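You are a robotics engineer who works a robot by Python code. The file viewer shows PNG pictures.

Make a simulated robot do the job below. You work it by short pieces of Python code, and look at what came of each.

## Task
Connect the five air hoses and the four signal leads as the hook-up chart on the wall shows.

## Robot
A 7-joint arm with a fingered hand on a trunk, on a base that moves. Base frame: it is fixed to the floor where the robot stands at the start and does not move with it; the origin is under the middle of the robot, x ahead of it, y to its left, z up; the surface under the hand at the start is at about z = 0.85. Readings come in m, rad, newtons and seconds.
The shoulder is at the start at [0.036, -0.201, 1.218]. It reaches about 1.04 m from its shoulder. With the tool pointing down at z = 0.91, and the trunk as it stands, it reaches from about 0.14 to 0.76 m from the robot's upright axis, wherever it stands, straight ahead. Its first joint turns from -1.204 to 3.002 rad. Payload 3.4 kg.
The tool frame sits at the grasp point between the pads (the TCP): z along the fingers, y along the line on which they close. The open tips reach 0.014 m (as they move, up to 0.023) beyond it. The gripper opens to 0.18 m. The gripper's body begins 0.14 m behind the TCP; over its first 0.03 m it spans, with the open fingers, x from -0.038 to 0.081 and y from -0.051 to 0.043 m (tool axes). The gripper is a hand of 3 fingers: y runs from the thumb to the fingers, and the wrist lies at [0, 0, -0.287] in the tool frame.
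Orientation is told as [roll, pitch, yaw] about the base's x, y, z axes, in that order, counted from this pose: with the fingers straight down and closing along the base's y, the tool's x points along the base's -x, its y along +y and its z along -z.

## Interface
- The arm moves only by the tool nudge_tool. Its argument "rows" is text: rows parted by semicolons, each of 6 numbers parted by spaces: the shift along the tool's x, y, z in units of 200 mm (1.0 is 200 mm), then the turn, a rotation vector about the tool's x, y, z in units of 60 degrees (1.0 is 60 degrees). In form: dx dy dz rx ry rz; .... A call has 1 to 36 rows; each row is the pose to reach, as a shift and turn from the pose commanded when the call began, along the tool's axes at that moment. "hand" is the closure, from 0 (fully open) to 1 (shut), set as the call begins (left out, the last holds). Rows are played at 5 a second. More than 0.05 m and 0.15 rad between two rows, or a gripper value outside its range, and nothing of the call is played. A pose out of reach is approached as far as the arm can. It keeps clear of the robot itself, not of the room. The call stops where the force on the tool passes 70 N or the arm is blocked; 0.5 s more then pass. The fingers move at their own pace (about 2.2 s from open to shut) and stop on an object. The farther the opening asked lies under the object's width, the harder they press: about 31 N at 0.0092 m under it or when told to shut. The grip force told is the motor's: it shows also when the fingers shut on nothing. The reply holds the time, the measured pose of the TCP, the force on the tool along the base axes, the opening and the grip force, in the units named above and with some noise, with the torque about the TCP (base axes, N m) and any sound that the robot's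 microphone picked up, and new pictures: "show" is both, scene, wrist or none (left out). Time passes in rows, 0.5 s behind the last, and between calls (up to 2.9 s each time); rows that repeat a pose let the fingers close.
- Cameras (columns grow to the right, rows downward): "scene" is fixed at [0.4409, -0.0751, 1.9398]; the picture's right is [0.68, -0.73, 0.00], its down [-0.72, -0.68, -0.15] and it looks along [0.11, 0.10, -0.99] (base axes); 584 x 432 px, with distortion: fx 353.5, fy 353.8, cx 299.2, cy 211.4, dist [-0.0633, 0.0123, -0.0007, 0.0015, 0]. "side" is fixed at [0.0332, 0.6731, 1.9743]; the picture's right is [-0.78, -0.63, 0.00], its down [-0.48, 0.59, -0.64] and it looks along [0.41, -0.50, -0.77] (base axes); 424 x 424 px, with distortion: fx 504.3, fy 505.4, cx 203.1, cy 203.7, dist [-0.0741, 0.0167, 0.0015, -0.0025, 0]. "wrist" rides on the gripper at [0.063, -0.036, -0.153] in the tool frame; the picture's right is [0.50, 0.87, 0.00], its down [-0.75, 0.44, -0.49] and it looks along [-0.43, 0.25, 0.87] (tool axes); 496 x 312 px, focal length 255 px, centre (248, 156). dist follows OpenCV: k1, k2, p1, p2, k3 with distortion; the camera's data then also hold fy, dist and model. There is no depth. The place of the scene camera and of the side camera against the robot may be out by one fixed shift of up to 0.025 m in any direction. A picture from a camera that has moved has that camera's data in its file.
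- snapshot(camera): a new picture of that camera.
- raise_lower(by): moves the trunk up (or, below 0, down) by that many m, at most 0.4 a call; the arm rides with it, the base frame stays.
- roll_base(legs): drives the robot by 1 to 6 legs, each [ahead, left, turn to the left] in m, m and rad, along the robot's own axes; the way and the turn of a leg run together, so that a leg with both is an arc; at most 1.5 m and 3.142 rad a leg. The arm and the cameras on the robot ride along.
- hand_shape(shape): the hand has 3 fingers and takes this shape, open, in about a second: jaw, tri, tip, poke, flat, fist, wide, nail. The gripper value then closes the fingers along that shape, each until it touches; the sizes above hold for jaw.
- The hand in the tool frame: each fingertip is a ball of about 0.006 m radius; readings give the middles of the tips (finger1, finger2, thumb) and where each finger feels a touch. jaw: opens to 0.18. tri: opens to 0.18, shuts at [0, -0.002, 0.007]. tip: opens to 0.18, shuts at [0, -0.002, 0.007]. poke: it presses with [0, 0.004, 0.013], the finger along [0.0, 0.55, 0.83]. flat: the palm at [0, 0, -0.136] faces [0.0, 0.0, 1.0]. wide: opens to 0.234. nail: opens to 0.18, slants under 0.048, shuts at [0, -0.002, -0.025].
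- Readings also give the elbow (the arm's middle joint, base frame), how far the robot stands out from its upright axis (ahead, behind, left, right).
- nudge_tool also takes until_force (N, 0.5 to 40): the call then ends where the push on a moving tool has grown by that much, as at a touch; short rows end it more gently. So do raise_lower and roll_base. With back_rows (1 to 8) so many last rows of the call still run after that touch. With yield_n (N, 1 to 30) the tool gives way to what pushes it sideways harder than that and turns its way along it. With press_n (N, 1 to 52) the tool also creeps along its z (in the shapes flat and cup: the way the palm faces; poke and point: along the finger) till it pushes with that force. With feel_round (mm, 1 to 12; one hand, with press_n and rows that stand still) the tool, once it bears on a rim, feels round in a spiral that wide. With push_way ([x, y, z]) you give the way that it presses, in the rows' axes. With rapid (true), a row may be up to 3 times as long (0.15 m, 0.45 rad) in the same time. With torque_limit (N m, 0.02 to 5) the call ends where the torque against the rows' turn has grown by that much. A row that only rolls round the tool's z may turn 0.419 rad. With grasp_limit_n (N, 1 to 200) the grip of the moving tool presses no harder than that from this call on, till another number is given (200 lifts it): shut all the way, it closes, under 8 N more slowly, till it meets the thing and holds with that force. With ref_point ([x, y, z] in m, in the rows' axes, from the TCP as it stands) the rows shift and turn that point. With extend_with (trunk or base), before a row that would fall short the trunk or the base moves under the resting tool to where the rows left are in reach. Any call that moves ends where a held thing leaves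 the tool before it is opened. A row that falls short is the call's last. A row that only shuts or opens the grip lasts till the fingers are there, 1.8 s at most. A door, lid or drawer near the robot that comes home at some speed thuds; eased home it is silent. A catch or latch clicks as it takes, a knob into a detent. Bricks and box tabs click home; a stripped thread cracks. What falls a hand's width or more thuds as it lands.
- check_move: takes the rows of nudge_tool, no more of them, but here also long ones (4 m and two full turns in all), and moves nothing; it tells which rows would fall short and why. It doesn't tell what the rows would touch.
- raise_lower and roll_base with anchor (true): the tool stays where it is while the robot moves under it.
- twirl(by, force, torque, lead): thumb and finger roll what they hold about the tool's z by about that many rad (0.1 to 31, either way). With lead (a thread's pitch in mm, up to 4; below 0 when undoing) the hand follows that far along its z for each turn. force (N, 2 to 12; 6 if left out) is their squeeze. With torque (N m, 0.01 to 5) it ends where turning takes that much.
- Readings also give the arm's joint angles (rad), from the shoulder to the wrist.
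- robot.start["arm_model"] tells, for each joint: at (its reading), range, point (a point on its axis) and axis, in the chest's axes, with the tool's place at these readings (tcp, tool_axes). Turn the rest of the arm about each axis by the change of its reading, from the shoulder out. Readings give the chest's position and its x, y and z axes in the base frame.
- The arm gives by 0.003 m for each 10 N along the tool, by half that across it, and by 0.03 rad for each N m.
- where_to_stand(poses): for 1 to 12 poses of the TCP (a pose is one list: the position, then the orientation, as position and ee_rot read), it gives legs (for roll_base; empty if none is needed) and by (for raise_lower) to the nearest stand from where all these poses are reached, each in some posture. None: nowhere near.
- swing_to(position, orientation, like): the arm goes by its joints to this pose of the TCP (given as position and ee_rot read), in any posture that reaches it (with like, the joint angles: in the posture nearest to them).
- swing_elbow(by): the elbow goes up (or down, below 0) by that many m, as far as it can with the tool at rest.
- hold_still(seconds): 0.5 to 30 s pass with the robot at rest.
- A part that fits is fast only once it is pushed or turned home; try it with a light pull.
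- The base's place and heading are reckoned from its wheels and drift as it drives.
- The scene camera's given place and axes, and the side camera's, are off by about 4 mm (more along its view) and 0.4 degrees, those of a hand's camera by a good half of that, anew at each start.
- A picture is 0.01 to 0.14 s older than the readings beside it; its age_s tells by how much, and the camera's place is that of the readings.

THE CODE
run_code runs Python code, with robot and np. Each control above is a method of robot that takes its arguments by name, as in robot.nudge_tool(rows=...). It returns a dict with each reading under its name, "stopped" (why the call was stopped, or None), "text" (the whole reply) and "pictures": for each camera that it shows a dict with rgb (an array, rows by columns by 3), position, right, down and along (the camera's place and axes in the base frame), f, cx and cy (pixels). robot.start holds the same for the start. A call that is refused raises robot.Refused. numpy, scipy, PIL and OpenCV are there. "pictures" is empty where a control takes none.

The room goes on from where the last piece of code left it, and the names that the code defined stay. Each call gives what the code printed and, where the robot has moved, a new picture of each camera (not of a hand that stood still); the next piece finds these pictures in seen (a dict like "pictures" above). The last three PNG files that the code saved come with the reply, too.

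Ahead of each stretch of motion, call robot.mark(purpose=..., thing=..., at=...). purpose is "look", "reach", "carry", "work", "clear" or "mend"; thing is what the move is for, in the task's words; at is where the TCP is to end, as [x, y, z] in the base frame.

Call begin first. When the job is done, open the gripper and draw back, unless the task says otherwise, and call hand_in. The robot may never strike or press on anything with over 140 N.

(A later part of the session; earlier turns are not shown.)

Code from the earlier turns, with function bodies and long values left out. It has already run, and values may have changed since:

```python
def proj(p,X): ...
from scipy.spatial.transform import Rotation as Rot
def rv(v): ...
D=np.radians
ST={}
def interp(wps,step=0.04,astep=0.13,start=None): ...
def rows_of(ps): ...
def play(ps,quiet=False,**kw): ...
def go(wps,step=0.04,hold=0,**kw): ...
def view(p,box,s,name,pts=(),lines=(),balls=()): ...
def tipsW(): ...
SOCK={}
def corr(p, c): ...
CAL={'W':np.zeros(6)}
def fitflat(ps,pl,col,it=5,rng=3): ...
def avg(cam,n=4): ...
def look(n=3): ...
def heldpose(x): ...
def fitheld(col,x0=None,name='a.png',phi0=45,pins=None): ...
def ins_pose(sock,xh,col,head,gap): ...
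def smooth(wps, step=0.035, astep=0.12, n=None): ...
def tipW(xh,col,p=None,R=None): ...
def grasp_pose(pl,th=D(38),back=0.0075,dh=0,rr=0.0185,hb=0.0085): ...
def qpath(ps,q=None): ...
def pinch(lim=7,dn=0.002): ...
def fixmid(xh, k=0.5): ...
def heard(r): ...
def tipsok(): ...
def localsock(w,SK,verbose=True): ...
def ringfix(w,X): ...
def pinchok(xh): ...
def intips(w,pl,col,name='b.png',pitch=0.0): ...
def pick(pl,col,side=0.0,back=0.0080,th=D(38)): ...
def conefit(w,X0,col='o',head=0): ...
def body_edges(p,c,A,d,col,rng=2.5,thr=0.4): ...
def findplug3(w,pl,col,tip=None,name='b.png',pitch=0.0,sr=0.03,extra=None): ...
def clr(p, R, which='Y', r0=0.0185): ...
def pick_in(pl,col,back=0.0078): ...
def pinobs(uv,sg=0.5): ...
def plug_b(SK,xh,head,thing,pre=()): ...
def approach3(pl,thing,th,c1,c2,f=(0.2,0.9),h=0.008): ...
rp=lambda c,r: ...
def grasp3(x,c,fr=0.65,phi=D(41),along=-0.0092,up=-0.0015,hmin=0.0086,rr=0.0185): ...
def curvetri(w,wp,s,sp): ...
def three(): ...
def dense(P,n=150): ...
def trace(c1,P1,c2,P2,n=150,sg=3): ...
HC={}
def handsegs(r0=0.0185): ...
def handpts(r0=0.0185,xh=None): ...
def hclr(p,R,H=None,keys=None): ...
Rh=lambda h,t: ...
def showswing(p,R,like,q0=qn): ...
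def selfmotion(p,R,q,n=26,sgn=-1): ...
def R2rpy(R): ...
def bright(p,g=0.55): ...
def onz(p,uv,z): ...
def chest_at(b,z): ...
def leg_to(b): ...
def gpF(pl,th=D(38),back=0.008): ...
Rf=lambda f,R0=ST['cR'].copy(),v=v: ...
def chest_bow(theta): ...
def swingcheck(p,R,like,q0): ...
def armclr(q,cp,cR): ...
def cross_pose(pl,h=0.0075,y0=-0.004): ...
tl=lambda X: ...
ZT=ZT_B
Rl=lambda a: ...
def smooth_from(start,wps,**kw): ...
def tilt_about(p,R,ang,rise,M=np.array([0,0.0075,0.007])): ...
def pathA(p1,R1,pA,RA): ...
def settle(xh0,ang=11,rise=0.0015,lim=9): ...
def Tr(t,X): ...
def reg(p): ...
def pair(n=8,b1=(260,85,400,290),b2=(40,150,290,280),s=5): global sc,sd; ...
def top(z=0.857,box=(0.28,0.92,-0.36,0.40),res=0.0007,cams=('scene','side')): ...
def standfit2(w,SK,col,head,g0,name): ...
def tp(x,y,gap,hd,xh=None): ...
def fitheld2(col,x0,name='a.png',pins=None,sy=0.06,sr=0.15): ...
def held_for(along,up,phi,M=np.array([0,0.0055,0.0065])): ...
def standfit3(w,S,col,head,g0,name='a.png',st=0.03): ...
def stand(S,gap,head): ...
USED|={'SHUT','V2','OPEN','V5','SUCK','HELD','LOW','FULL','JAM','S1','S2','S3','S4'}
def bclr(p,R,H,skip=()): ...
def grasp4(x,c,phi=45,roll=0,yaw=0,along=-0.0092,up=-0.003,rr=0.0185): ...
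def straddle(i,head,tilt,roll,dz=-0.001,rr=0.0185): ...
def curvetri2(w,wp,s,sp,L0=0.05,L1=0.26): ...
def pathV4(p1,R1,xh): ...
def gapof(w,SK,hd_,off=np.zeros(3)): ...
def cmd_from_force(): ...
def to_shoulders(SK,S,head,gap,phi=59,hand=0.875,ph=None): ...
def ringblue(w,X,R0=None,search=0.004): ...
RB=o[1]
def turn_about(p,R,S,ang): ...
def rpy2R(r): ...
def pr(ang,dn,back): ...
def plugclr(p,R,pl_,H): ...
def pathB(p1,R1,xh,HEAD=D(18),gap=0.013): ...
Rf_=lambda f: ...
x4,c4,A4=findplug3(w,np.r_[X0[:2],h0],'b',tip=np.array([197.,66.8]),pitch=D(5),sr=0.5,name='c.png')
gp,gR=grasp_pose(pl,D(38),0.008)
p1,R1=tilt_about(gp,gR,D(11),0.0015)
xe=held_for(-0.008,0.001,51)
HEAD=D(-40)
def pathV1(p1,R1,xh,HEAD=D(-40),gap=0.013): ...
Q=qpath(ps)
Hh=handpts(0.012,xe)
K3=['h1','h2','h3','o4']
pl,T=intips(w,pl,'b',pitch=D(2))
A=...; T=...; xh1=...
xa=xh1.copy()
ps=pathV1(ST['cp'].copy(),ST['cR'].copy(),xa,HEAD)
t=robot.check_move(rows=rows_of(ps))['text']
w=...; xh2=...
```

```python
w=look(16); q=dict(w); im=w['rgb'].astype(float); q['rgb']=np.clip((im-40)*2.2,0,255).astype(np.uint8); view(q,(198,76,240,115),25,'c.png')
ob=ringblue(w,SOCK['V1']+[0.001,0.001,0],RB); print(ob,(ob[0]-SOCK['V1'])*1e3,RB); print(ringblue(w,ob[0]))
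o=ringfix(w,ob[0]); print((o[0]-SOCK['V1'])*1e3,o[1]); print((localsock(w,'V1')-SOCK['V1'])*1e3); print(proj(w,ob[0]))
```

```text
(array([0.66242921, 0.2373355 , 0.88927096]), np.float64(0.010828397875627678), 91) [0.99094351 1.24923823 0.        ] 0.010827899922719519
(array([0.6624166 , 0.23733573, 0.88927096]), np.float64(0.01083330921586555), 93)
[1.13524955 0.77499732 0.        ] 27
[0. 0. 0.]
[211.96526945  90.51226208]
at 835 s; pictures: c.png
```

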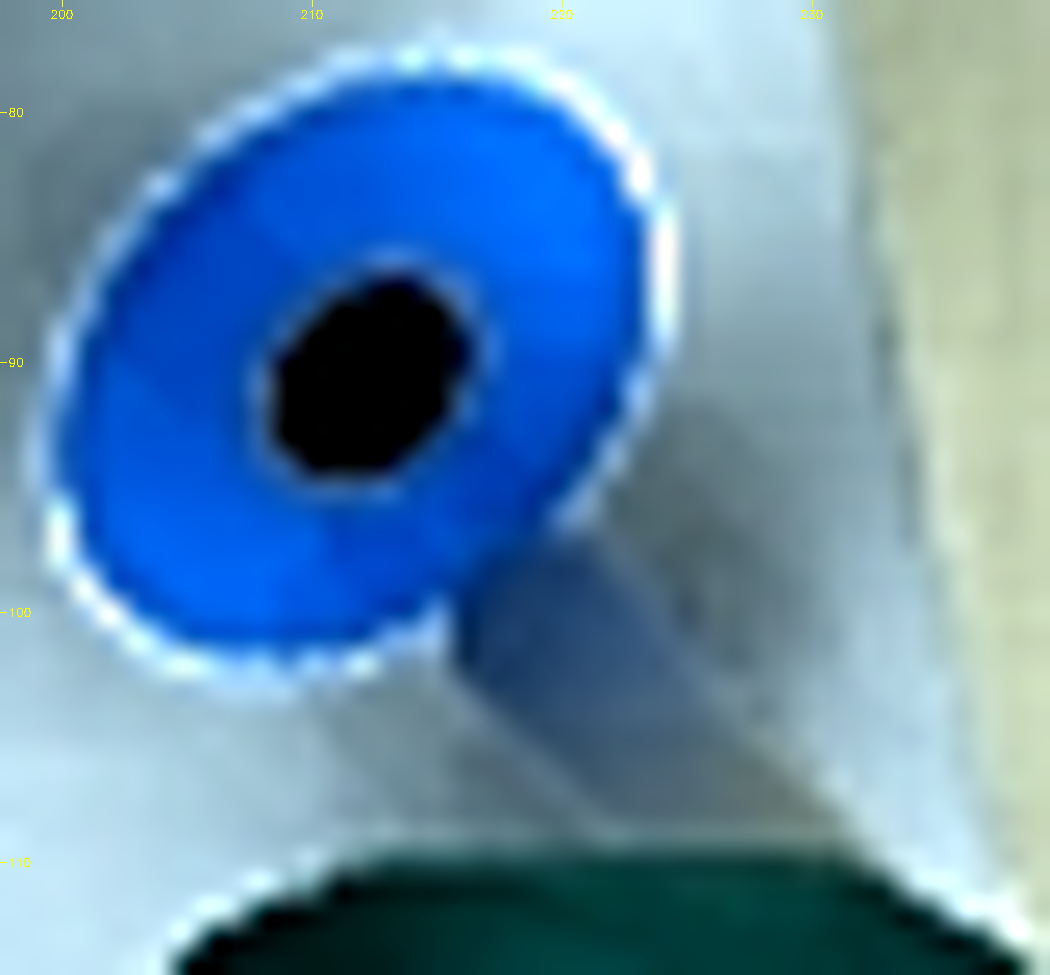

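```python
S=ob[0].copy(); xx=fixmid(fitheld2('b',xh2,pins=pinobs(np.array([218.8,99.9]),0.12),sy=0.03,sr=0.03)); xx[5]=0
print('tip now',((tipW(xx,'b')-S)*1e3).round(1),(ST['R']@heldpose(xx)[1][:,0]).round(3))
robot.mark(purpose='work',thing='air hose plug into V1',at=ins_pose(S,xx,'b',HEAD,-0.030)[0].tolist())
r=go([ins_pose(S,xx,'b',HEAD,0.004)+(0.006,),ins_pose(S,xx,'b',HEAD,-0.018)+(0.0045,)],until_force=6); print(heard(r))
w=look(8); ob=ringblue(w,S,RB); print(ob and ((ob[0]-S)*1e3,ob[2])); S2=ob[0] if ob and ob[2]>15 else S
xs,c,A=standfit3(w,S2,'b',HEAD,0.017,name='b.png')
```

```text
held: phi 50.3 yaw -0.3 roll 2.0 sd [0.4 0.4 1.9] tips [[-7.3, -11.5, 1.7], [-6.8, 11.4, 1.4], [0.4, 0.8, 11.7]] n 47 46 rms 0.8
tip now [-1.2 -0.7 11.9] [ 0.006 -0.003 -1.   ]
t 836.9 stop stopped in row 7: the force on the tool changed by as much as was asked; the commanded pose now lies on the row's line, as far along as the tool got p [0.6544, 0.2435, 0.9267] rpy [0.689, -0.004, -2.268] F [-1.1, 0.5, -2.8] T [-0.01, 0.02, 0.01] w 0.0116 gf 10.8
   tips [[0.0117, 0.0059, 0.0061], [-0.0098, 0.0063, 0.007], [0.0006, -0.0064, 0.0049]] q [1.445, 0.169, -2.082, 1.602, 0.997, -1.618, 2.566]
   > touch: [[0.0069, 0.0057, 0.0057], [-0.0069, 0.0059, 0.0071], [-0.0001, -0.0028, 0.0077]]
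   > joints allow a turn about the tool's z of: [1.571, -5.585]
   > stops so far: 1, the hardest at 72 N
   > stopped in row 7: the force on the tool changed by as much as was asked; the commanded pose now lies on the row's line, as far along as the tool got
[]
(array([ 0.25932026, -1.14933013,  0.        ]), 42)
gap mm 16.8 head/tilt [-41.4  -0.1   0.6] rms 0.49 tips [[-8.1, -11.6, 2.5], [-7.6, 9.9, 1.1], [-1.1, -0.3, 12.4]]
at 837 s; pictures: scene, wrist, side, a.png, b.png
```

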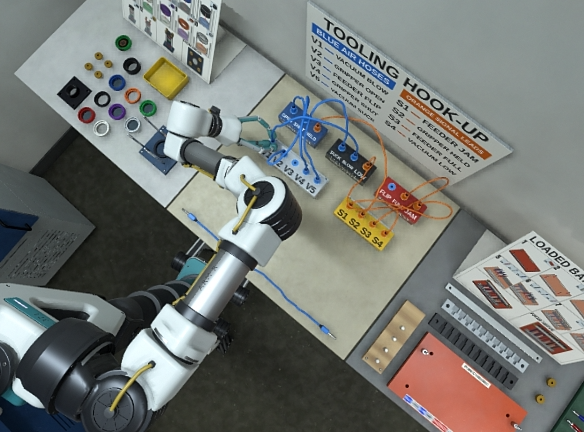

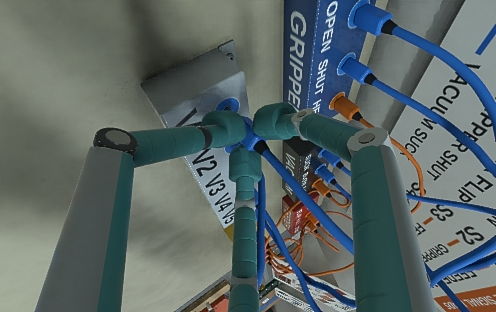

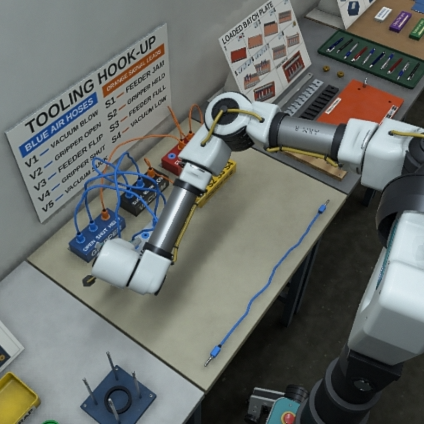

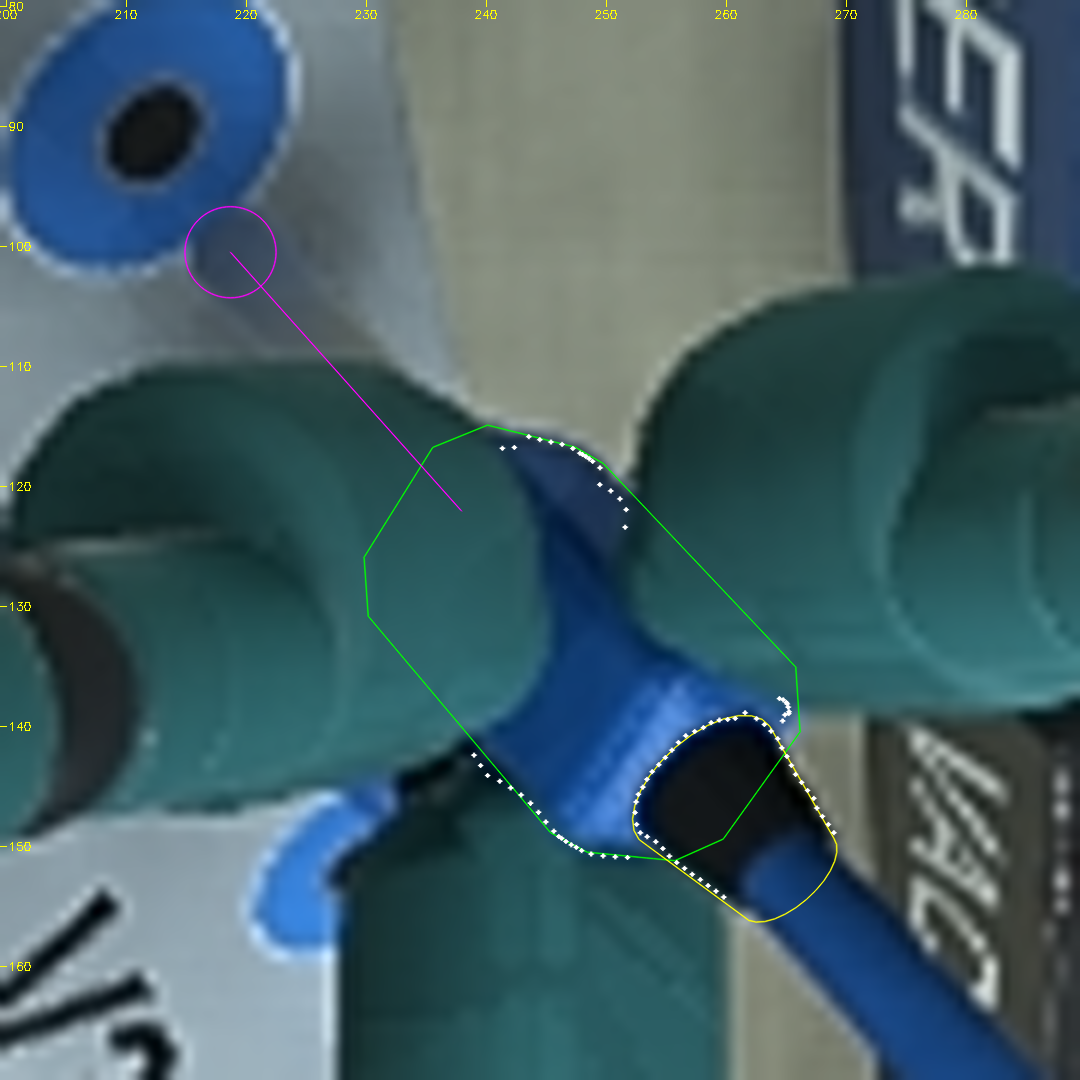

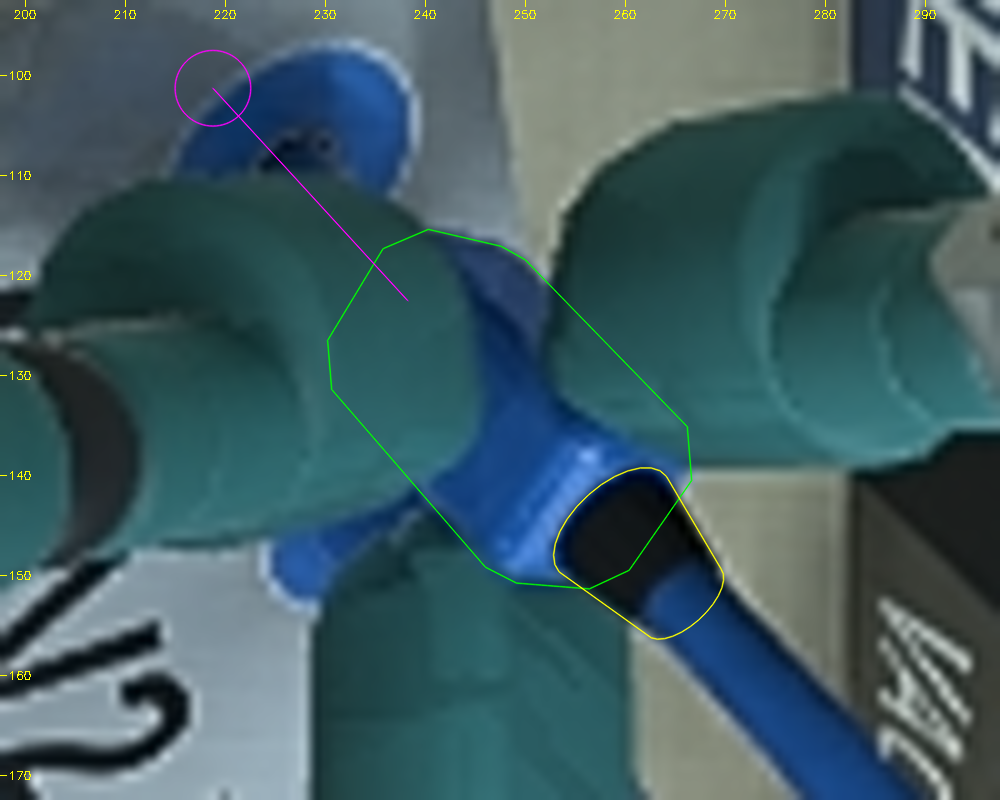

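```python
p0,Rr=ST['cp'].copy(),ST['cR'].copy(); hd=np.array([np.cos(HEAD),np.sin(HEAD),0])
r=go([(p0-hd*0.0006-[0,0,0.006],Rr,0.004),(p0-hd*0.0012-[0,0,0.0165],Rr,0.0035)],grasp_limit_n=17); print(heard(r)); pc=ST['cp'].copy()
w=look(6); ob=ringblue(w,S2,RB); print(ob and ((ob[0]-S)*1e3,ob[2])); S3=ob[0] if ob and ob[2]>15 else S2
xs,c,A=standfit3(w,S3,'b',HEAD,0.008,name='b.png')
```

```text
t 838.4 stop None p [0.6545, 0.2441, 0.9191] rpy [0.698, 0.001, -2.271] F [-4.3, 0.6, 14.0] T [-0.08, -0.05, -0.03] w 0.0109 gf 16.9
   tips [[0.0091, 0.0073, 0.0061], [-0.0101, 0.0072, 0.0065], [-0.0006, -0.0039, 0.0047]] q [1.424, 0.161, -2.087, 1.576, 0.977, -1.613, 2.567]
   > touch: [[0.0077, 0.0081, 0.0061], [-0.0067, 0.0073, 0.0068], [-0.0011, 0.0, 0.0077]]
   > joints allow a turn about the tool's z of: [1.571, -5.585]
   > stops so far: 1, the hardest at 72 N
[]
(array([-0.08474121, -0.42905755,  0.        ]), 31)
gap mm 11.0 head/tilt [-38.2  -0.4   1. ] rms 0.33 tips [[-7.0, -9.4, 2.2], [-6.2, 9.8, 2.6], [-0.6, -0.1, 11.9]]
at 838 s; pictures: scene, wrist, side, b.png
```

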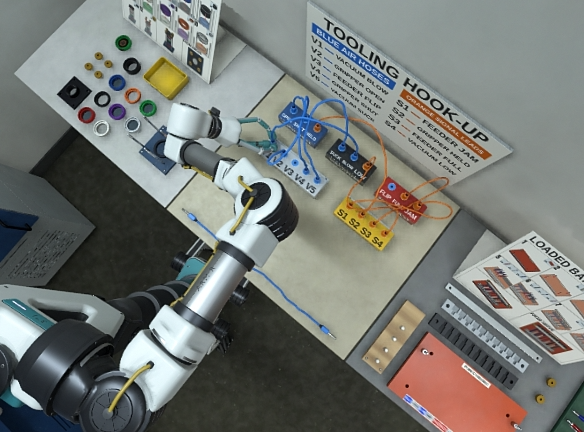

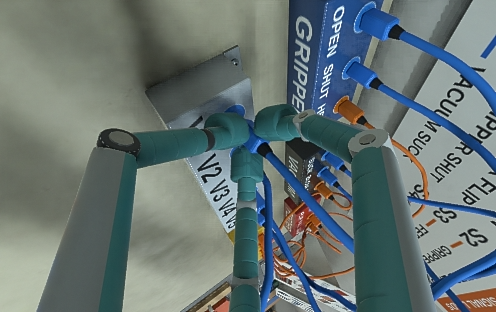

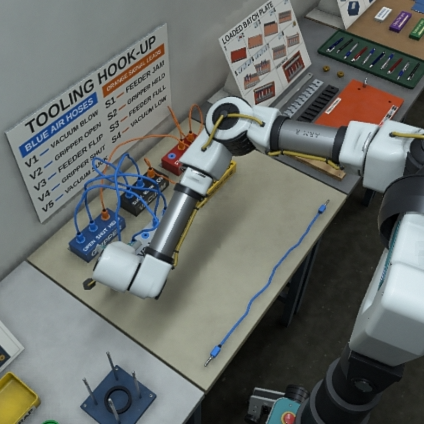

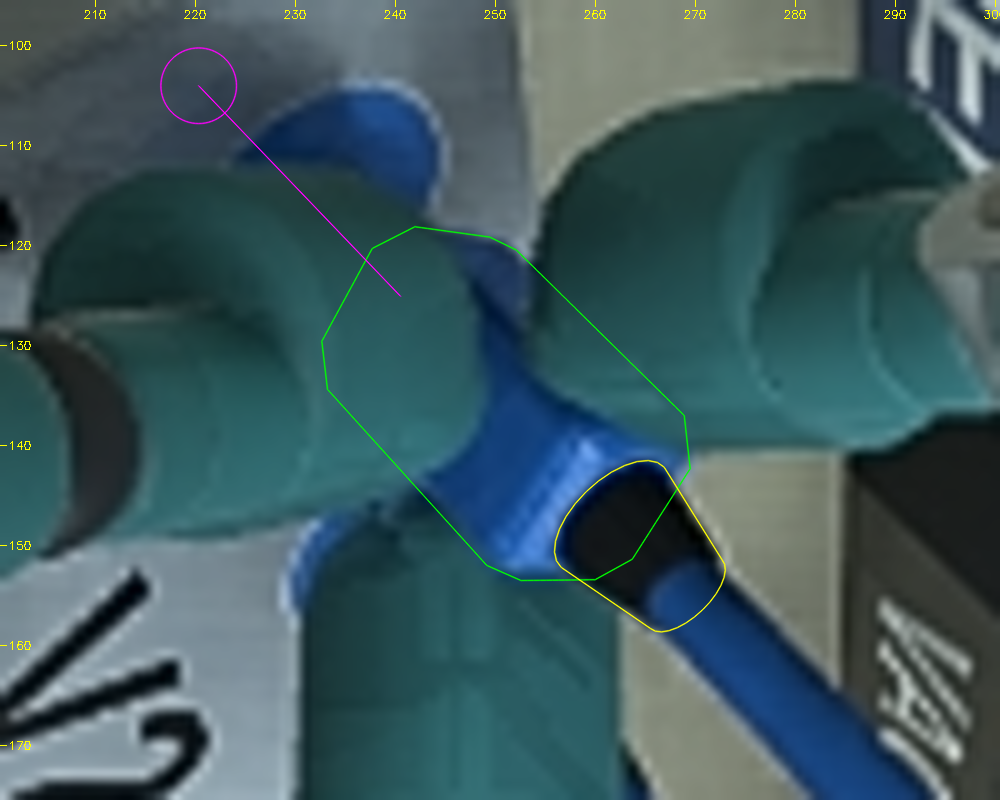

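```python
ST['cp']=pc.copy(); ST['cR']=Rr.copy(); e=np.array([-0.0022,0.0004,0])
r=go([(pc+e-[0,0,0.001],Rr,0.003),(pc+e*1.2-[0,0,0.0035],Rr,0.003)]); print(heard(r)); pc=ST['cp'].copy()
w=look(6); ob=ringblue(w,S3,RB); print(ob and ((ob[0]-S)*1e3,ob[2])); S3=ob[0] if ob and ob[2]>15 else S3
xs,c,A=standfit3(w,S3,'b',HEAD,0.007,name='b.png')
```

```text
t 839.2 stop None p [0.6536, 0.2444, 0.9144] rpy [0.698, 0.001, -2.271] F [-1.3, 0.5, 9.9] T [-0.03, -0.08, -0.02] w 0.0119 gf 16.9
   tips [[0.0091, 0.0073, 0.0061], [-0.0106, 0.0078, 0.0062], [-0.0003, -0.0026, 0.0048]] q [1.417, 0.159, -2.089, 1.573, 0.972, -1.611, 2.573]
   > touch: [[0.0069, 0.0082, 0.0065], [-0.0072, 0.0076, 0.0057], [0.0, 0.0005, 0.007]]
   > joints allow a turn about the tool's z of: [1.571, -5.76]
   > stops so far: 1, the hardest at 72 N
[]
(array([ 0.15385277, -1.31794945,  0.        ]), 26)
gap mm 7.0 head/tilt [-37.2  -0.4   0.1] rms 0.5 tips [[-6.8, -9.5, 2.4], [-6.8, 10.2, 3.0], [-1.3, -0.6, 11.4]]
at 839 s; pictures: scene, wrist, side, b.png
```

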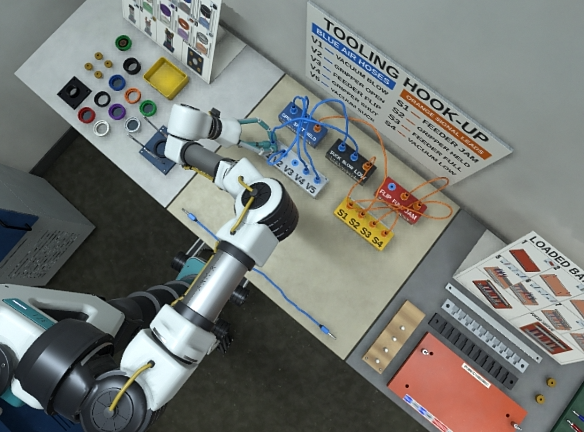

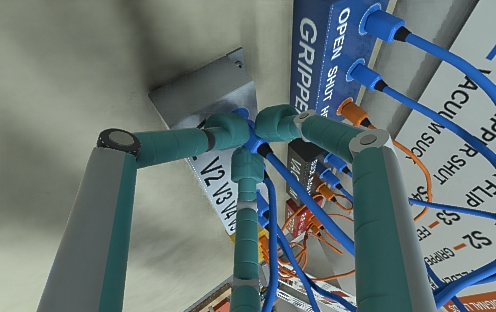

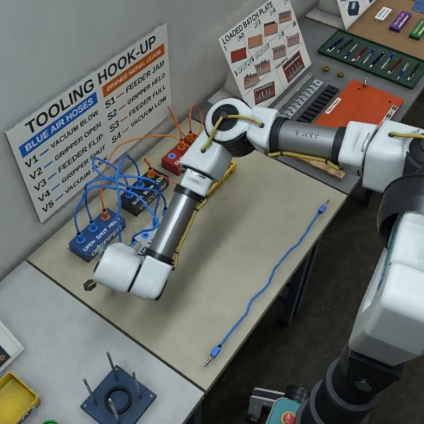

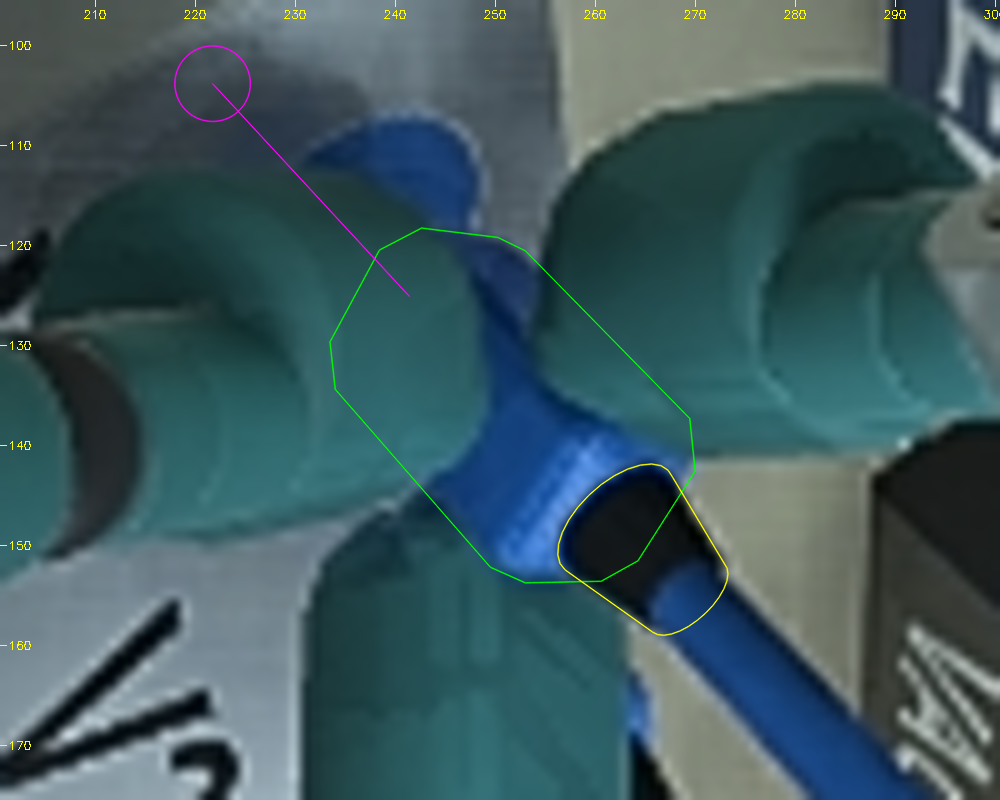

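```python
ST['cp']=pc.copy(); ST['cR']=Rr.copy(); e=np.array([-0.0005,0.0002,0])
r=go([(pc+e-[0,0,0.0045],Rr,0.0035)],quiet=True); print(heard(r),r['position'],r['force']); pc=ST['cp'].copy()
r=go([(pc+e-[0,0,0.0068],Rr,0.0035)]); print(heard(r)); pc=ST['cp'].copy()
w=look(6); ob=ringblue(w,S3,RB); print(ob and ((ob[0]-S)*1e3,ob[2])); S3=ob[0] if ob and ob[2]>15 else S3
xs,c,A=standfit3(w,S3,'b',HEAD,0.001,name='b.png')
```

```text
['heard: snap'] [0.653, 0.2433, 0.9099] [0.3, 1.2, 9.3]
t 841.1 stop None p [0.6516, 0.2443, 0.9078] rpy [0.704, 0.005, -2.271] F [-0.1, 1.6, 18.1] T [-0.13, -0.16, 0.0] w 0.0122 gf 17.6
   tips [[0.0104, 0.01, 0.0061], [-0.011, 0.0087, 0.0063], [-0.0002, -0.0019, 0.0042]] q [1.4, 0.15, -2.094, 1.557, 0.956, -1.606, 2.578]
   > touch: [[0.0072, 0.0096, 0.0058], [-0.0074, 0.0094, 0.0065], [-0.0004, 0.0022, 0.0069]]
   > joints allow a turn about the tool's z of: [1.571, -5.76]
   > stops so far: 1, the hardest at 72 N
[]
(array([-0.71821131, -0.7819963 ,  0.        ]), 22)
gap mm 0.0 head/tilt [-22.7   1.1  -0.4] rms 0.53 tips [[-6.5, -10.4, -1.3], [-5.8, 9.8, 5.9], [-0.3, -3.3, 11.7]]
at 841 s; pictures: scene, wrist, side, b.png
```

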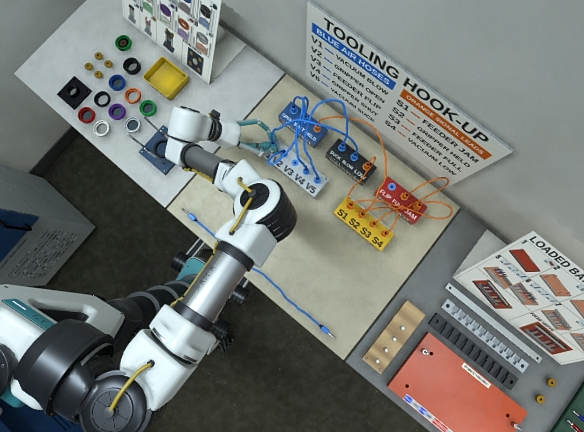

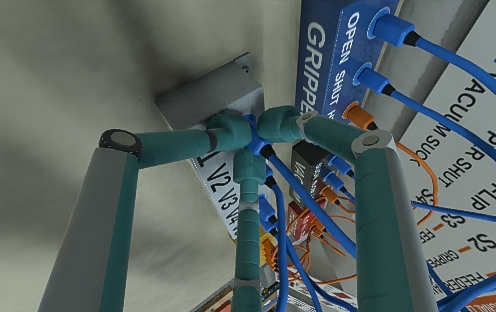

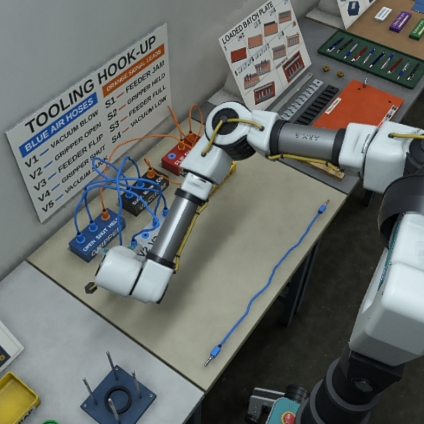

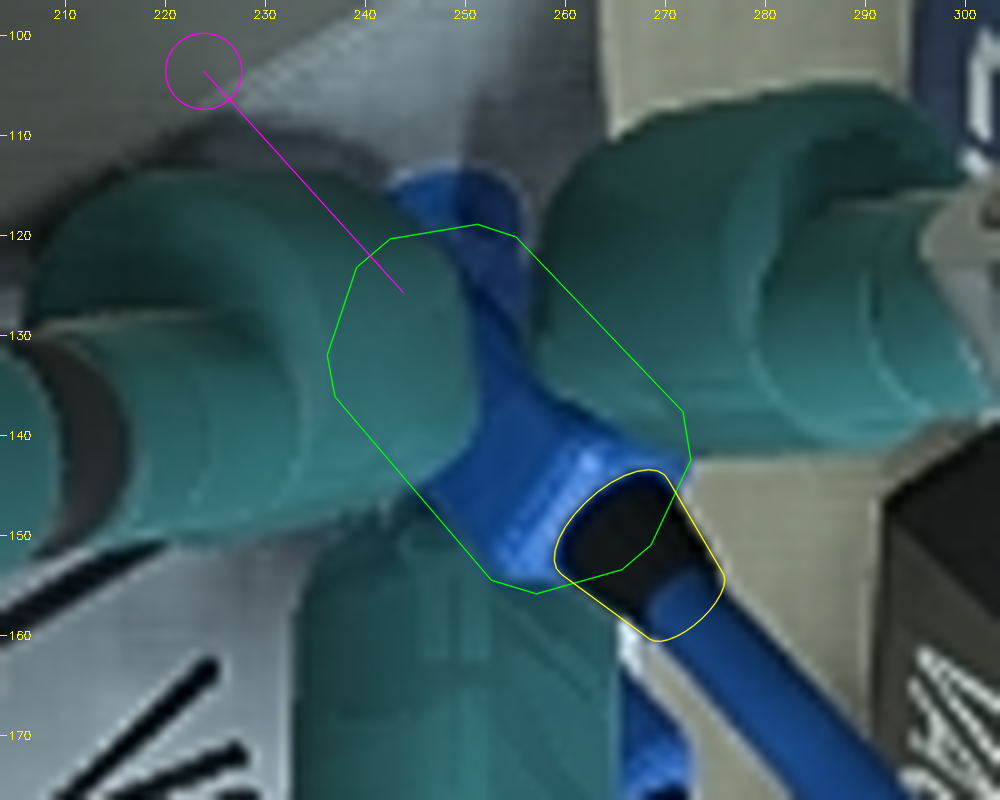

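```python
USED.add('V1'); pu=ST['p'].copy()
sc=reg(corr(avg('scene',16),CAL['SC'])); sd=reg(corr(avg('side',16),CAL['SD'])); ST['scene'],ST['side']=sc,sd
view(sc,(255,85,375,195),9,'a.png'); view(sd,(60,140,190,260),8,'b.png'); w=look(8); view(w,(180,0,496,312),3,'c.png')
```

```text
at 841 s; pictures: a.png, b.png, c.png
```

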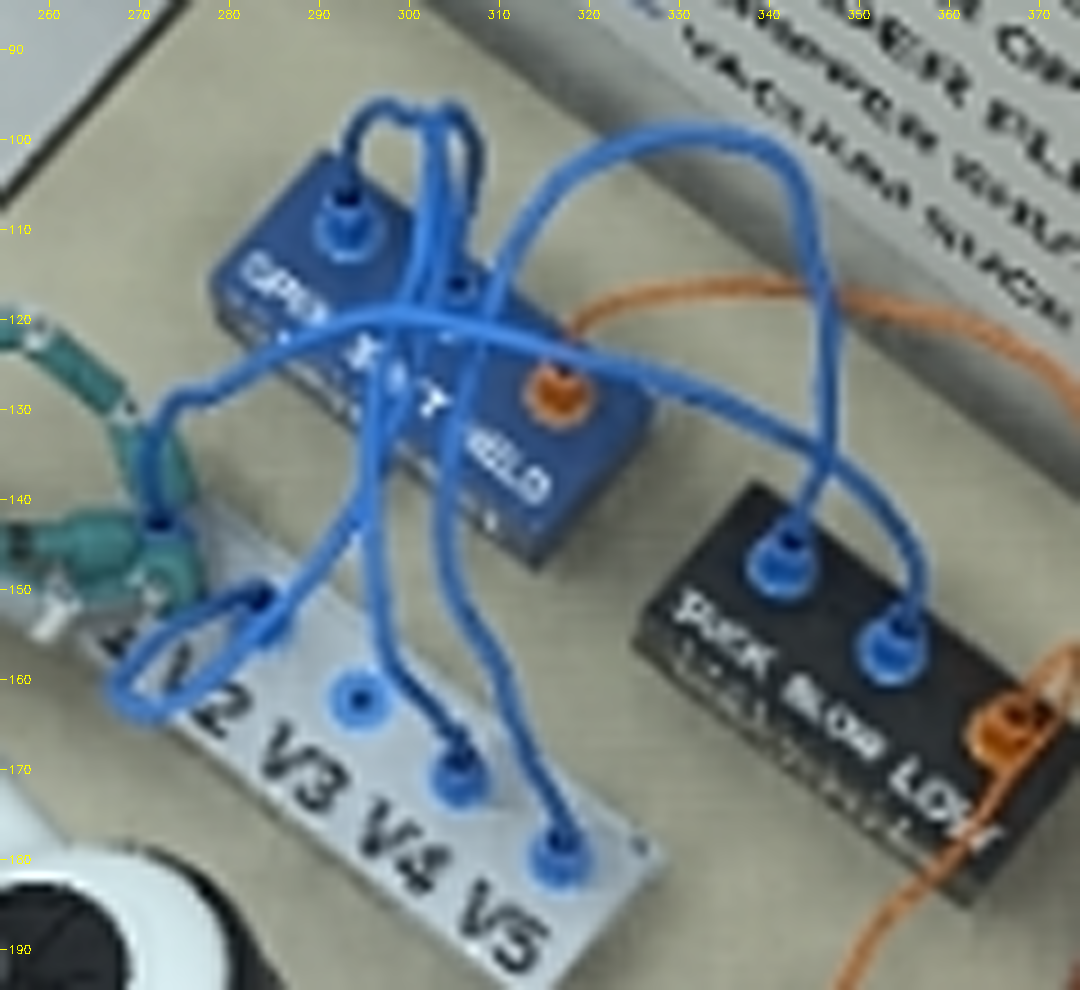

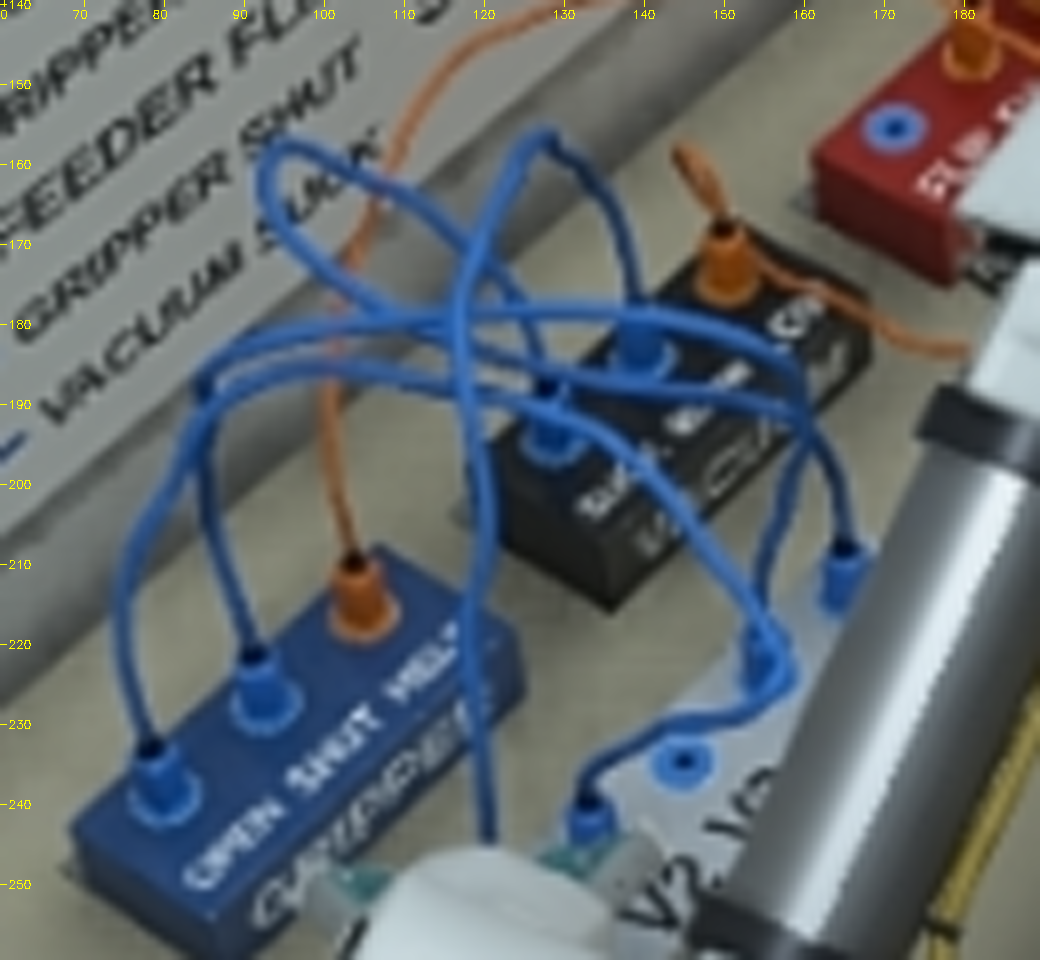

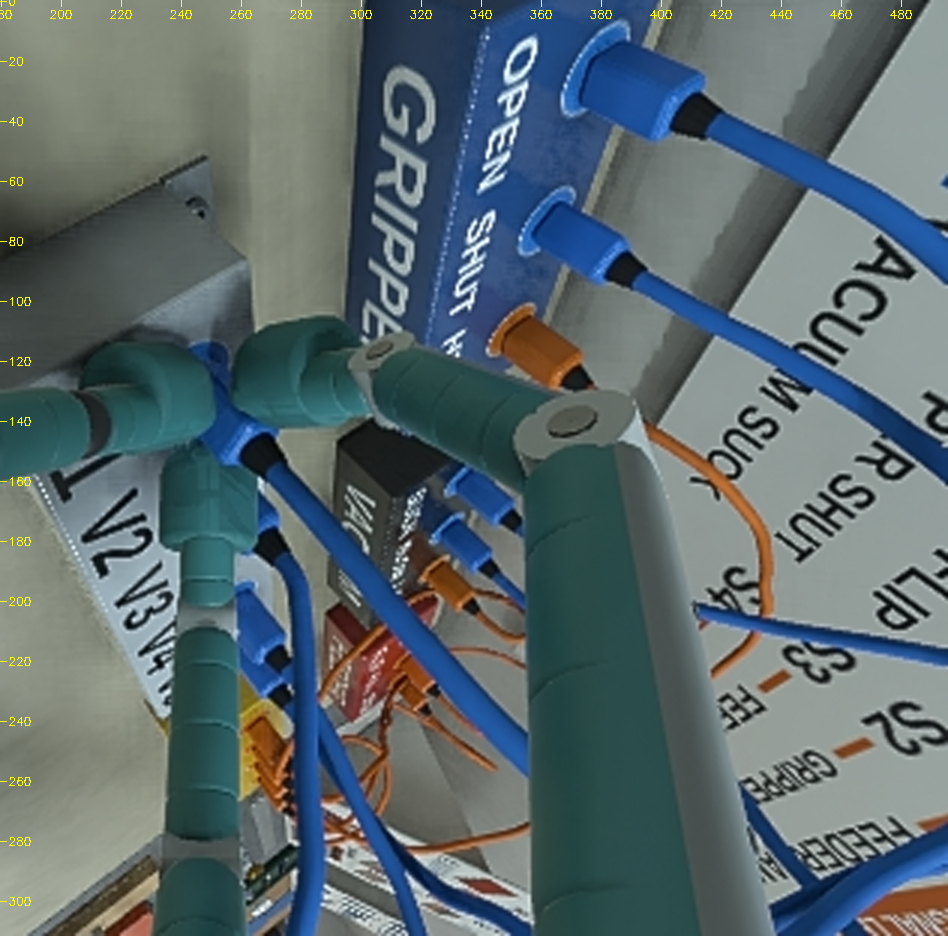

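```python
s9=lambda L:[(255+x/9-0.5,85+y/9-0.5) for x,y in L]; s8=lambda L:[(60+x/8-0.5,140+y/8-0.5) for x,y in L]
v1=proj(sd,SOCK['V1']+[0,0,0.032]); print(v1)
HC['h1']=trace(sc,s9([(347,195),(350,150),(365,115),(390,105),(420,120),(425,180),(420,260),(410,340),(392,430),(360,520),(310,585),(260,640),(200,695),(150,715),(115,690),(135,650),(190,615),(255,597)]),sd,s8([(152,745),(128,670),(122,600),(150,520),(195,440),(230,395),(300,370),(380,370),(470,390),(560,410),(630,455),(700,540),(760,615),(788,670),(760,705),(680,728),(620,758),(590,785),(588,803)]))
HC['h3']=trace(sc,s9([(457,282),(465,220),(477,160),(465,120),(445,105),(433,130),(432,200),(415,280),(388,345),(375,420),(372,520),(378,610),(390,665),(430,715),(460,750)]),sd,s8([(252,655),(222,570),(205,480),(205,390),(240,350),(320,328),(420,320),(540,313),(660,315),(740,335),(790,365),(803,420),(785,490),(765,560),(762,630)]))
HC['h2']=trace(sc,s9([(793,540),(820,480),(830,380),(822,280),(800,180),(760,145),(690,130),(610,148),(550,190),(510,255),(480,350),(452,450),(443,540),(465,610),(500,675),(520,745),(565,835)]),sd,s8([(548,385),(525,310),(480,250),(420,200),(350,165),(290,143),(265,175),(280,225),(330,275),(390,315),(470,350),(570,378),(680,392),(770,405),(815,435),(838,490),(845,545)]))
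HC['h4']=trace(sc,s9([(905,625),(918,580),(900,520),(850,465),(770,425),(680,390),(580,355),(480,330),(400,315),(340,322),(270,360),(210,395),(175,402),(152,440),(152,500),(160,522)]),sd,s8([(637,305),(622,240),(590,180),(548,135),(515,165),(485,230),(463,310),(463,390),(480,460),(487,530),(472,600),(472,680),(482,760),(488,840)])+[tuple(v1)])
for k in ('h1','h2','h3','h4'): print(k,HC[k][::7].round(3).tolist())
KH=['h1','h2','h3','h4']
for phi in (50,58):
  xe=held_for(-0.008,0.001,phi); Hh=handpts(0.012,xe)
  for hd_ in (-45,-30,-15,0,15,30,45,60,75):
    o=[]
    for g in (0.012,-0.008,-0.030):
        pe,Re=ins_pose(SOCK['V3'],xe,'b',D(hd_),g); o.append({k:v for k,v in hclr(pe,Re,Hh,KH).items() if v[0]<10})
    print(phi,hd_,o,bclr(pe,Re,Hh))
```

```text
[121.3714445  249.80208329]
len 0.481  ray miss mean 0.5 max 1.3 mm
len 0.481  ray miss mean 0.5 max 2.7 mm
len 0.484  ray miss mean 0.6 max 1.8 mm
len 0.491  ray miss mean 0.3 max 2.6 mm
h1 [[0.789, 0.27, 0.924], [0.791, 0.268, 0.959], [0.792, 0.257, 0.992], [0.787, 0.239, 1.021], [0.774, 0.221, 1.049], [0.754, 0.201, 1.068], [0.727, 0.18, 1.065], [0.698, 0.161, 1.059], [0.667, 0.151, 1.046], [0.636, 0.153, 1.03], [0.604, 0.159, 1.019], [0.602, 0.183, 1.005], [0.626, 0.189, 0.981], [0.646, 0.19, 0.952]]
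h2 [[0.804, 0.075, 0.926], [0.811, 0.077, 0.96], [0.82, 0.087, 0.992], [0.83, 0.104, 1.021], [0.839, 0.124, 1.048], [0.828, 0.15, 1.067], [0.8, 0.169, 1.077], [0.767, 0.172, 1.072], [0.736, 0.161, 1.059], [0.706, 0.145, 1.052], [0.683, 0.122, 1.042], [0.675, 0.096, 1.02], [0.668, 0.077, 0.992], [0.669, 0.068, 0.958]]
h3 [[0.794, 0.223, 0.92], [0.797, 0.223, 0.955], [0.798, 0.22, 0.99], [0.794, 0.219, 1.025], [0.781, 0.217, 1.057], [0.76, 0.204, 1.081], [0.733, 0.183, 1.088], [0.704, 0.168, 1.099], [0.676, 0.147, 1.103], [0.653, 0.124, 1.093], [0.644, 0.105, 1.065], [0.649, 0.1, 1.031], [0.656, 0.101, 0.997], [0.663, 0.103, 0.963]]
h4 [[0.806, 0.028, 0.926], [0.807, 0.032, 0.961], [0.803, 0.043, 0.994], [0.794, 0.057, 1.024], [0.78, 0.074, 1.051], [0.764, 0.094, 1.075], [0.746, 0.117, 1.094], [0.727, 0.144, 1.106], [0.708, 0.171, 1.109], [0.689, 0.192, 1.088], [0.673, 0.206, 1.06], [0.666, 0.222, 1.03], [0.662, 0.23, 0.997], [0.66, 0.234, 0.962], [0.661, 0.235, 0.927]]
50 -45 [{'h1': (6, 'f2p'), 'h4': (-5, 'f1p')}, {'h1': (-6, 'f2p'), 'h4': (0, 'f1p')}, {'h1': (-9, 'f2p'), 'h4': (3, 'f1p')}] {'V': (-4, 'plug'), 'V2': (10, 'thb')}
50 -30 [{'h4': (5, 'f1p')}, {'h1': (8, 'f2p')}, {'h1': (2, 'f2p')}] {'V': (-4, 'plug'), 'V2': (9, 'f1b'), 'V4': (10, 'f2b')}
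50 -15 [{'h3': (9, 'f2m')}, {'h3': (9, 'f2b')}, {'h1': (5, 'f1m')}] {'V': (-4, 'plug'), 'V2': (4, 'f1b'), 'V4': (5, 'f2b')}
50 0 [{'h3': (-1, 'f2m')}, {'h1': (8, 'f1m'), 'h3': (1, 'f2m')}, {'h1': (-5, 'f1p'), 'h3': (3, 'f2m')}] {'V': (-4, 'plug'), 'V2': (2, 'f1b'), 'V4': (2, 'f2b')}
50 15 [{'h2': (9, 'f2m'), 'h3': (-6, 'f2m')}, {'h1': (2, 'f1m'), 'h2': (9, 'f2p'), 'h3': (-8, 'f2m')}, {'h1': (-9, 'f1p'), 'h3': (-7, 'f2m')}] {'V': (-4, 'plug'), 'V2': (3, 'f1b'), 'V4': (3, 'f2b')}
50 30 [{'h1': (5, 'f1p'), 'h2': (-5, 'f2m'), 'h3': (2, 'f2p')}, {'h1': (-8, 'f1p'), 'h2': (-2, 'f2p'), 'h3': (1, 'f2p')}, {'h1': (2, 'f1p'), 'h2': (5, 'f2p'), 'h3': (-1, 'f2m')}] {'V': (-4, 'plug'), 'V2': (7, 'f1b'), 'V4': (6, 'f2b')}
50 45 [{'h1': (-5, 'f1p'), 'h2': (-4, 'f2p')}, {'h1': (-1, 'f1p'), 'h2': (-9, 'f2p'), 'h3': (9, 'f2p')}, {'h2': (-4, 'f2p'), 'h3': (8, 'f2p')}] {'V': (-4, 'plug'), 'V2': (13, 'f1b'), 'V4': (11, 'f2b')}
50 60 [{'h1': (-3, 'f1p'), 'h2': (5, 'f2p'), 'h3': (9, 'thb')}, {'h1': (9, 'f1p'), 'h2': (-1, 'f2p')}, {'h2': (-5, 'f2p')}] {'V': (-4, 'plug'), 'V4': (7, 'thb')}
50 75 [{'h3': (1, 'thd')}, {'h3': (9, 'thm')}, {'h2': (8, 'f2p')}] {'V': (-4, 'plug'), 'V4': (-1, 'thb'), 'V5': (14, 'thm')}
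58 -45 [{'h1': (3, 'thm'), 'h4': (-5, 'f1p')}, {'h1': (1, 'f2p'), 'h4': (0, 'f1p')}, {'h1': (-8, 'f2p'), 'h4': (5, 'f1p')}] {'V': (-4, 'plug'), 'V2': (10, 'thb'), 'V4': (14, 'f2b')}
58 -30 [{'h4': (4, 'f1p')}, {}, {'h1': (3, 'f2p')}] {'V': (-4, 'plug'), 'V2': (10, 'f1b'), 'V4': (9, 'f2b')}
58 -15 [{'h3': (4, 'f2p')}, {'h3': (6, 'f2m')}, {'h1': (3, 'palm'), 'h3': (8, 'f2m')}] {'V': (-4, 'plug'), 'V2': (5, 'f1b'), 'V4': (4, 'f2b')}
58 0 [{'h3': (-8, 'f2p')}, {'h3': (-5, 'f2m')}, {'h1': (3, 'f1m'), 'h3': (-2, 'f2m')}] {'V': (-4, 'plug'), 'V2': (2, 'f1b'), 'V4': (2, 'f2b')}
58 15 [{'h2': (2, 'f2m'), 'h3': (-7, 'f2p')}, {'h1': (7, 'f1m'), 'h2': (3, 'f2p'), 'h3': (-8, 'f2p')}, {'h1': (-3, 'f1m'), 'h3': (-6, 'f2m')}] {'V': (-4, 'plug'), 'V2': (3, 'f1b'), 'V4': (3, 'f2b')}
58 30 [{'h2': (-8, 'f2p'), 'h3': (0, 'f2p')}, {'h1': (1, 'f1p'), 'h2': (-4, 'f2p'), 'h3': (-3, 'f2p')}, {'h1': (-8, 'f1p'), 'h2': (4, 'f2p'), 'h3': (-3, 'f2p')}] {'V': (-4, 'plug'), 'V2': (6, 'f1b'), 'V4': (7, 'f2b')}
58 45 [{'h1': (2, 'f1p'), 'h2': (-1, 'f2p')}, {'h1': (-9, 'f1p'), 'h2': (-9, 'f2p'), 'h3': (7, 'f2p')}, {'h1': (3, 'f1p'), 'h2': (-5, 'f2p'), 'h3': (4, 'f2p')}] {'V': (-4, 'plug'), 'V2': (11, 'f1b'), 'V4': (13, 'f2b')}
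58 60 [{'h1': (-7, 'f1p'), 'h2': (6, 'f2p'), 'h3': (8, 'thb')}, {'h1': (0, 'f1p'), 'h2': (0, 'f2p'), 'h3': (7, 'palm')}, {'h2': (-5, 'f2p'), 'h3': (3, 'palm')}] {'V': (-4, 'plug'), 'V4': (6, 'thb')}
58 75 [{'h1': (1, 'f1m'), 'h3': (0, 'thb')}, {'h3': (5, 'thm')}, {'h2': (5, 'f2p'), 'h3': (5, 'palm')}] {'V': (-4, 'plug'), 'V4': (-2, 'thb')}
at 841 s; pictures: none, as the robot has not moved
```

```python
view(sc,(305,100,460,250),7,'a.png'); view(sd,(90,95,250,215),7,'b.png')
p5=fitflat([sc,sd],np.array([0.3632,-0.2621,D(-86)]),'b'); print(p5,np.degrees(p5[2]))
pl=np.array([p5[0],p5[1],D(-86)]); gp,gR=grasp_pose(pl,D(38),0.008); hvp=gp-gR[:,2]*0.02+[0,0,0.018]
Rr=ST['cR'].copy(); hd=np.array([np.cos(HEAD),np.sin(HEAD),0])
psA=[(pu+[0.0,0,-0.003],Rr),(pu+[0.0,0,0.002],Rr),(pu-hd*0.006+[0,0,0.008],Rr),(pu-hd*0.022+[0,0,0.018],Rr)]
v=Rot.from_matrix(Rr.T@gR).as_rotvec(); Rf_=lambda f:Rr@rv(v*f); print(np.degrees(np.linalg.norm(v)))
psB=smooth_from(psA[-1],[(np.array([0.57,0.32,0.955]),Rr),(np.array([0.45,0.24,0.97]),Rf_(0.2)),(np.array([0.42,0.0,0.97]),Rf_(0.65)),(hvp+[0.02,0.07,0.05],gR),(hvp,gR)],step=0.04,astep=0.135)
H=handpts(0.0185); Q=qpath(psA+psB)
for (p,R),(q,e,m,el) in zip(psA+psB,Q):
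    print(p.round(3),{k:v for k,v in hclr(p,R,H).items() if v[0]<25},bclr(p,R,H),q.round(2),round(e,4))
print(robot.check_move(rows=rows_of(psA+psB))['text'][:200])
```

```text
fit [ 0.3637 -0.2614 -1.4585] deg -83.6 n 30 rms 0.3
[ 0.36367891 -0.2614397  -1.45848588] -83.56508551565962
144.9501181859511
[0.651 0.245 0.904] {'h1': (19, 'f2b'), 'h4': (15, 'f2b')} {'V': (-10, 'thb'), 'V2': (14, 'f2b'), 'V1': (2, 'f2d')} [ 1.31  0.19 -1.98  1.54  0.85 -1.67  2.51] 0.0
[0.651 0.245 0.909] {'h1': (17, 'f2b'), 'h4': (12, 'f2b')} {'V': (-10, 'thb'), 'V2': (14, 'f2b'), 'V1': (2, 'f2d')} [ 1.3   0.2  -1.96  1.55  0.84 -1.69  2.5 ] 0.0
[0.647 0.249 0.915] {'h1': (21, 'f2b'), 'h4': (10, 'f2b')} {'V': (-4, 'thb'), 'V1': (4, 'f2d')} [ 1.31  0.2  -1.96  1.57  0.86 -1.7   2.51] 0.0
[0.634 0.259 0.925] {'h4': (18, 'f2b')} {'V': (10, 'thb'), 'V1': (15, 'f2d')} [ 1.35  0.17 -1.98  1.6   0.9  -1.71  2.55] 0.0
[0.62  0.269 0.931] {} {} [ 1.38  0.14 -2.01  1.62  0.95 -1.72  2.59] 0.0
[0.584 0.274 0.943] {} {} [ 1.45  0.13 -2.05  1.74  1.04 -1.71  2.61] 0.0
[0.554 0.261 0.95 ] {} {} [ 1.51  0.15 -2.09  1.87  1.1  -1.69  2.58] 0.0
[0.532 0.243 0.954] {} {} [ 1.55  0.19 -2.11  1.98  1.13 -1.67  2.51] 0.0
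[0.514 0.222 0.957] {} {} [ 1.58  0.24 -2.12  2.07  1.15 -1.65  2.42] 0.0
[0.499 0.199 0.959] {} {} [ 1.6   0.3  -2.13  2.15  1.16 -1.64  2.32] 0.0
[0.485 0.176 0.96 ] {} {} [ 1.6   0.36 -2.13  2.22  1.16 -1.63  2.2 ] 0.0
[0.473 0.151 0.961] {} {} [ 1.6   0.43 -2.14  2.28  1.15 -1.64  2.07] 0.0
[0.463 0.126 0.962] {} {} [ 1.59  0.5  -2.14  2.34  1.15 -1.64  1.94] 0.0
[0.453 0.101 0.962] {} {} [ 1.58  0.57 -2.14  2.38  1.14 -1.65  1.8 ] 0.0
[0.444 0.075 0.961] {} {} [ 1.57  0.64 -2.14  2.42  1.14 -1.67  1.65] 0.0
[0.435 0.049 0.961] {} {} [ 1.55  0.71 -2.14  2.46  1.13 -1.68  1.49] 0.0
[0.427 0.022 0.959] {} {} [ 1.54  0.79 -2.14  2.49  1.12 -1.7   1.33] 0.0
[ 0.42  -0.005  0.958] {} {} [ 1.52  0.86 -2.14  2.51  1.1  -1.72  1.17] 0.0
[ 0.412 -0.033  0.955] {} {} [ 1.02  0.99 -1.65  2.51  0.96 -2.    0.87] 0.001
[ 0.405 -0.062  0.953] {} {} [ 0.97  1.04 -1.62  2.51  0.94 -2.01  0.7 ] 0.0035
[ 0.398 -0.091  0.949] {} {} [ 0.9   1.11 -1.59  2.51  0.9  -2.01  0.52] 0.0053
[ 0.391 -0.122  0.944] {} {} [ 0.8   1.17 -1.53  2.51  0.84 -2.01  0.34] 0.0053
[ 0.384 -0.155  0.938] {} {} [ 0.62  1.23 -1.4   2.51  0.75 -2.01  0.15] 0.0028
[ 0.376 -0.191  0.928] {} {} [ 0.87  1.32 -1.75  2.51  0.72 -1.88  0.06] 0.0
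[ 0.367 -0.226  0.914] {} {} [ 0.88  1.39 -1.84  2.48  0.64 -1.81 -0.05] 0.0
[ 0.362 -0.242  0.904] {} {} [ 0.84  1.41 -1.84  2.46  0.59 -1.76 -0.08] 0.0
would fall short: row 21, 22, 23 (row 21: joint 4, 6 at its end (1 is at the shoulder); short by 0.031 m and 0.122 rad; another posture of the arm reaches the last pose; with extend_with the robot loo
at 841 s; pictures: scene, wrist, side, a.png, b.png
```

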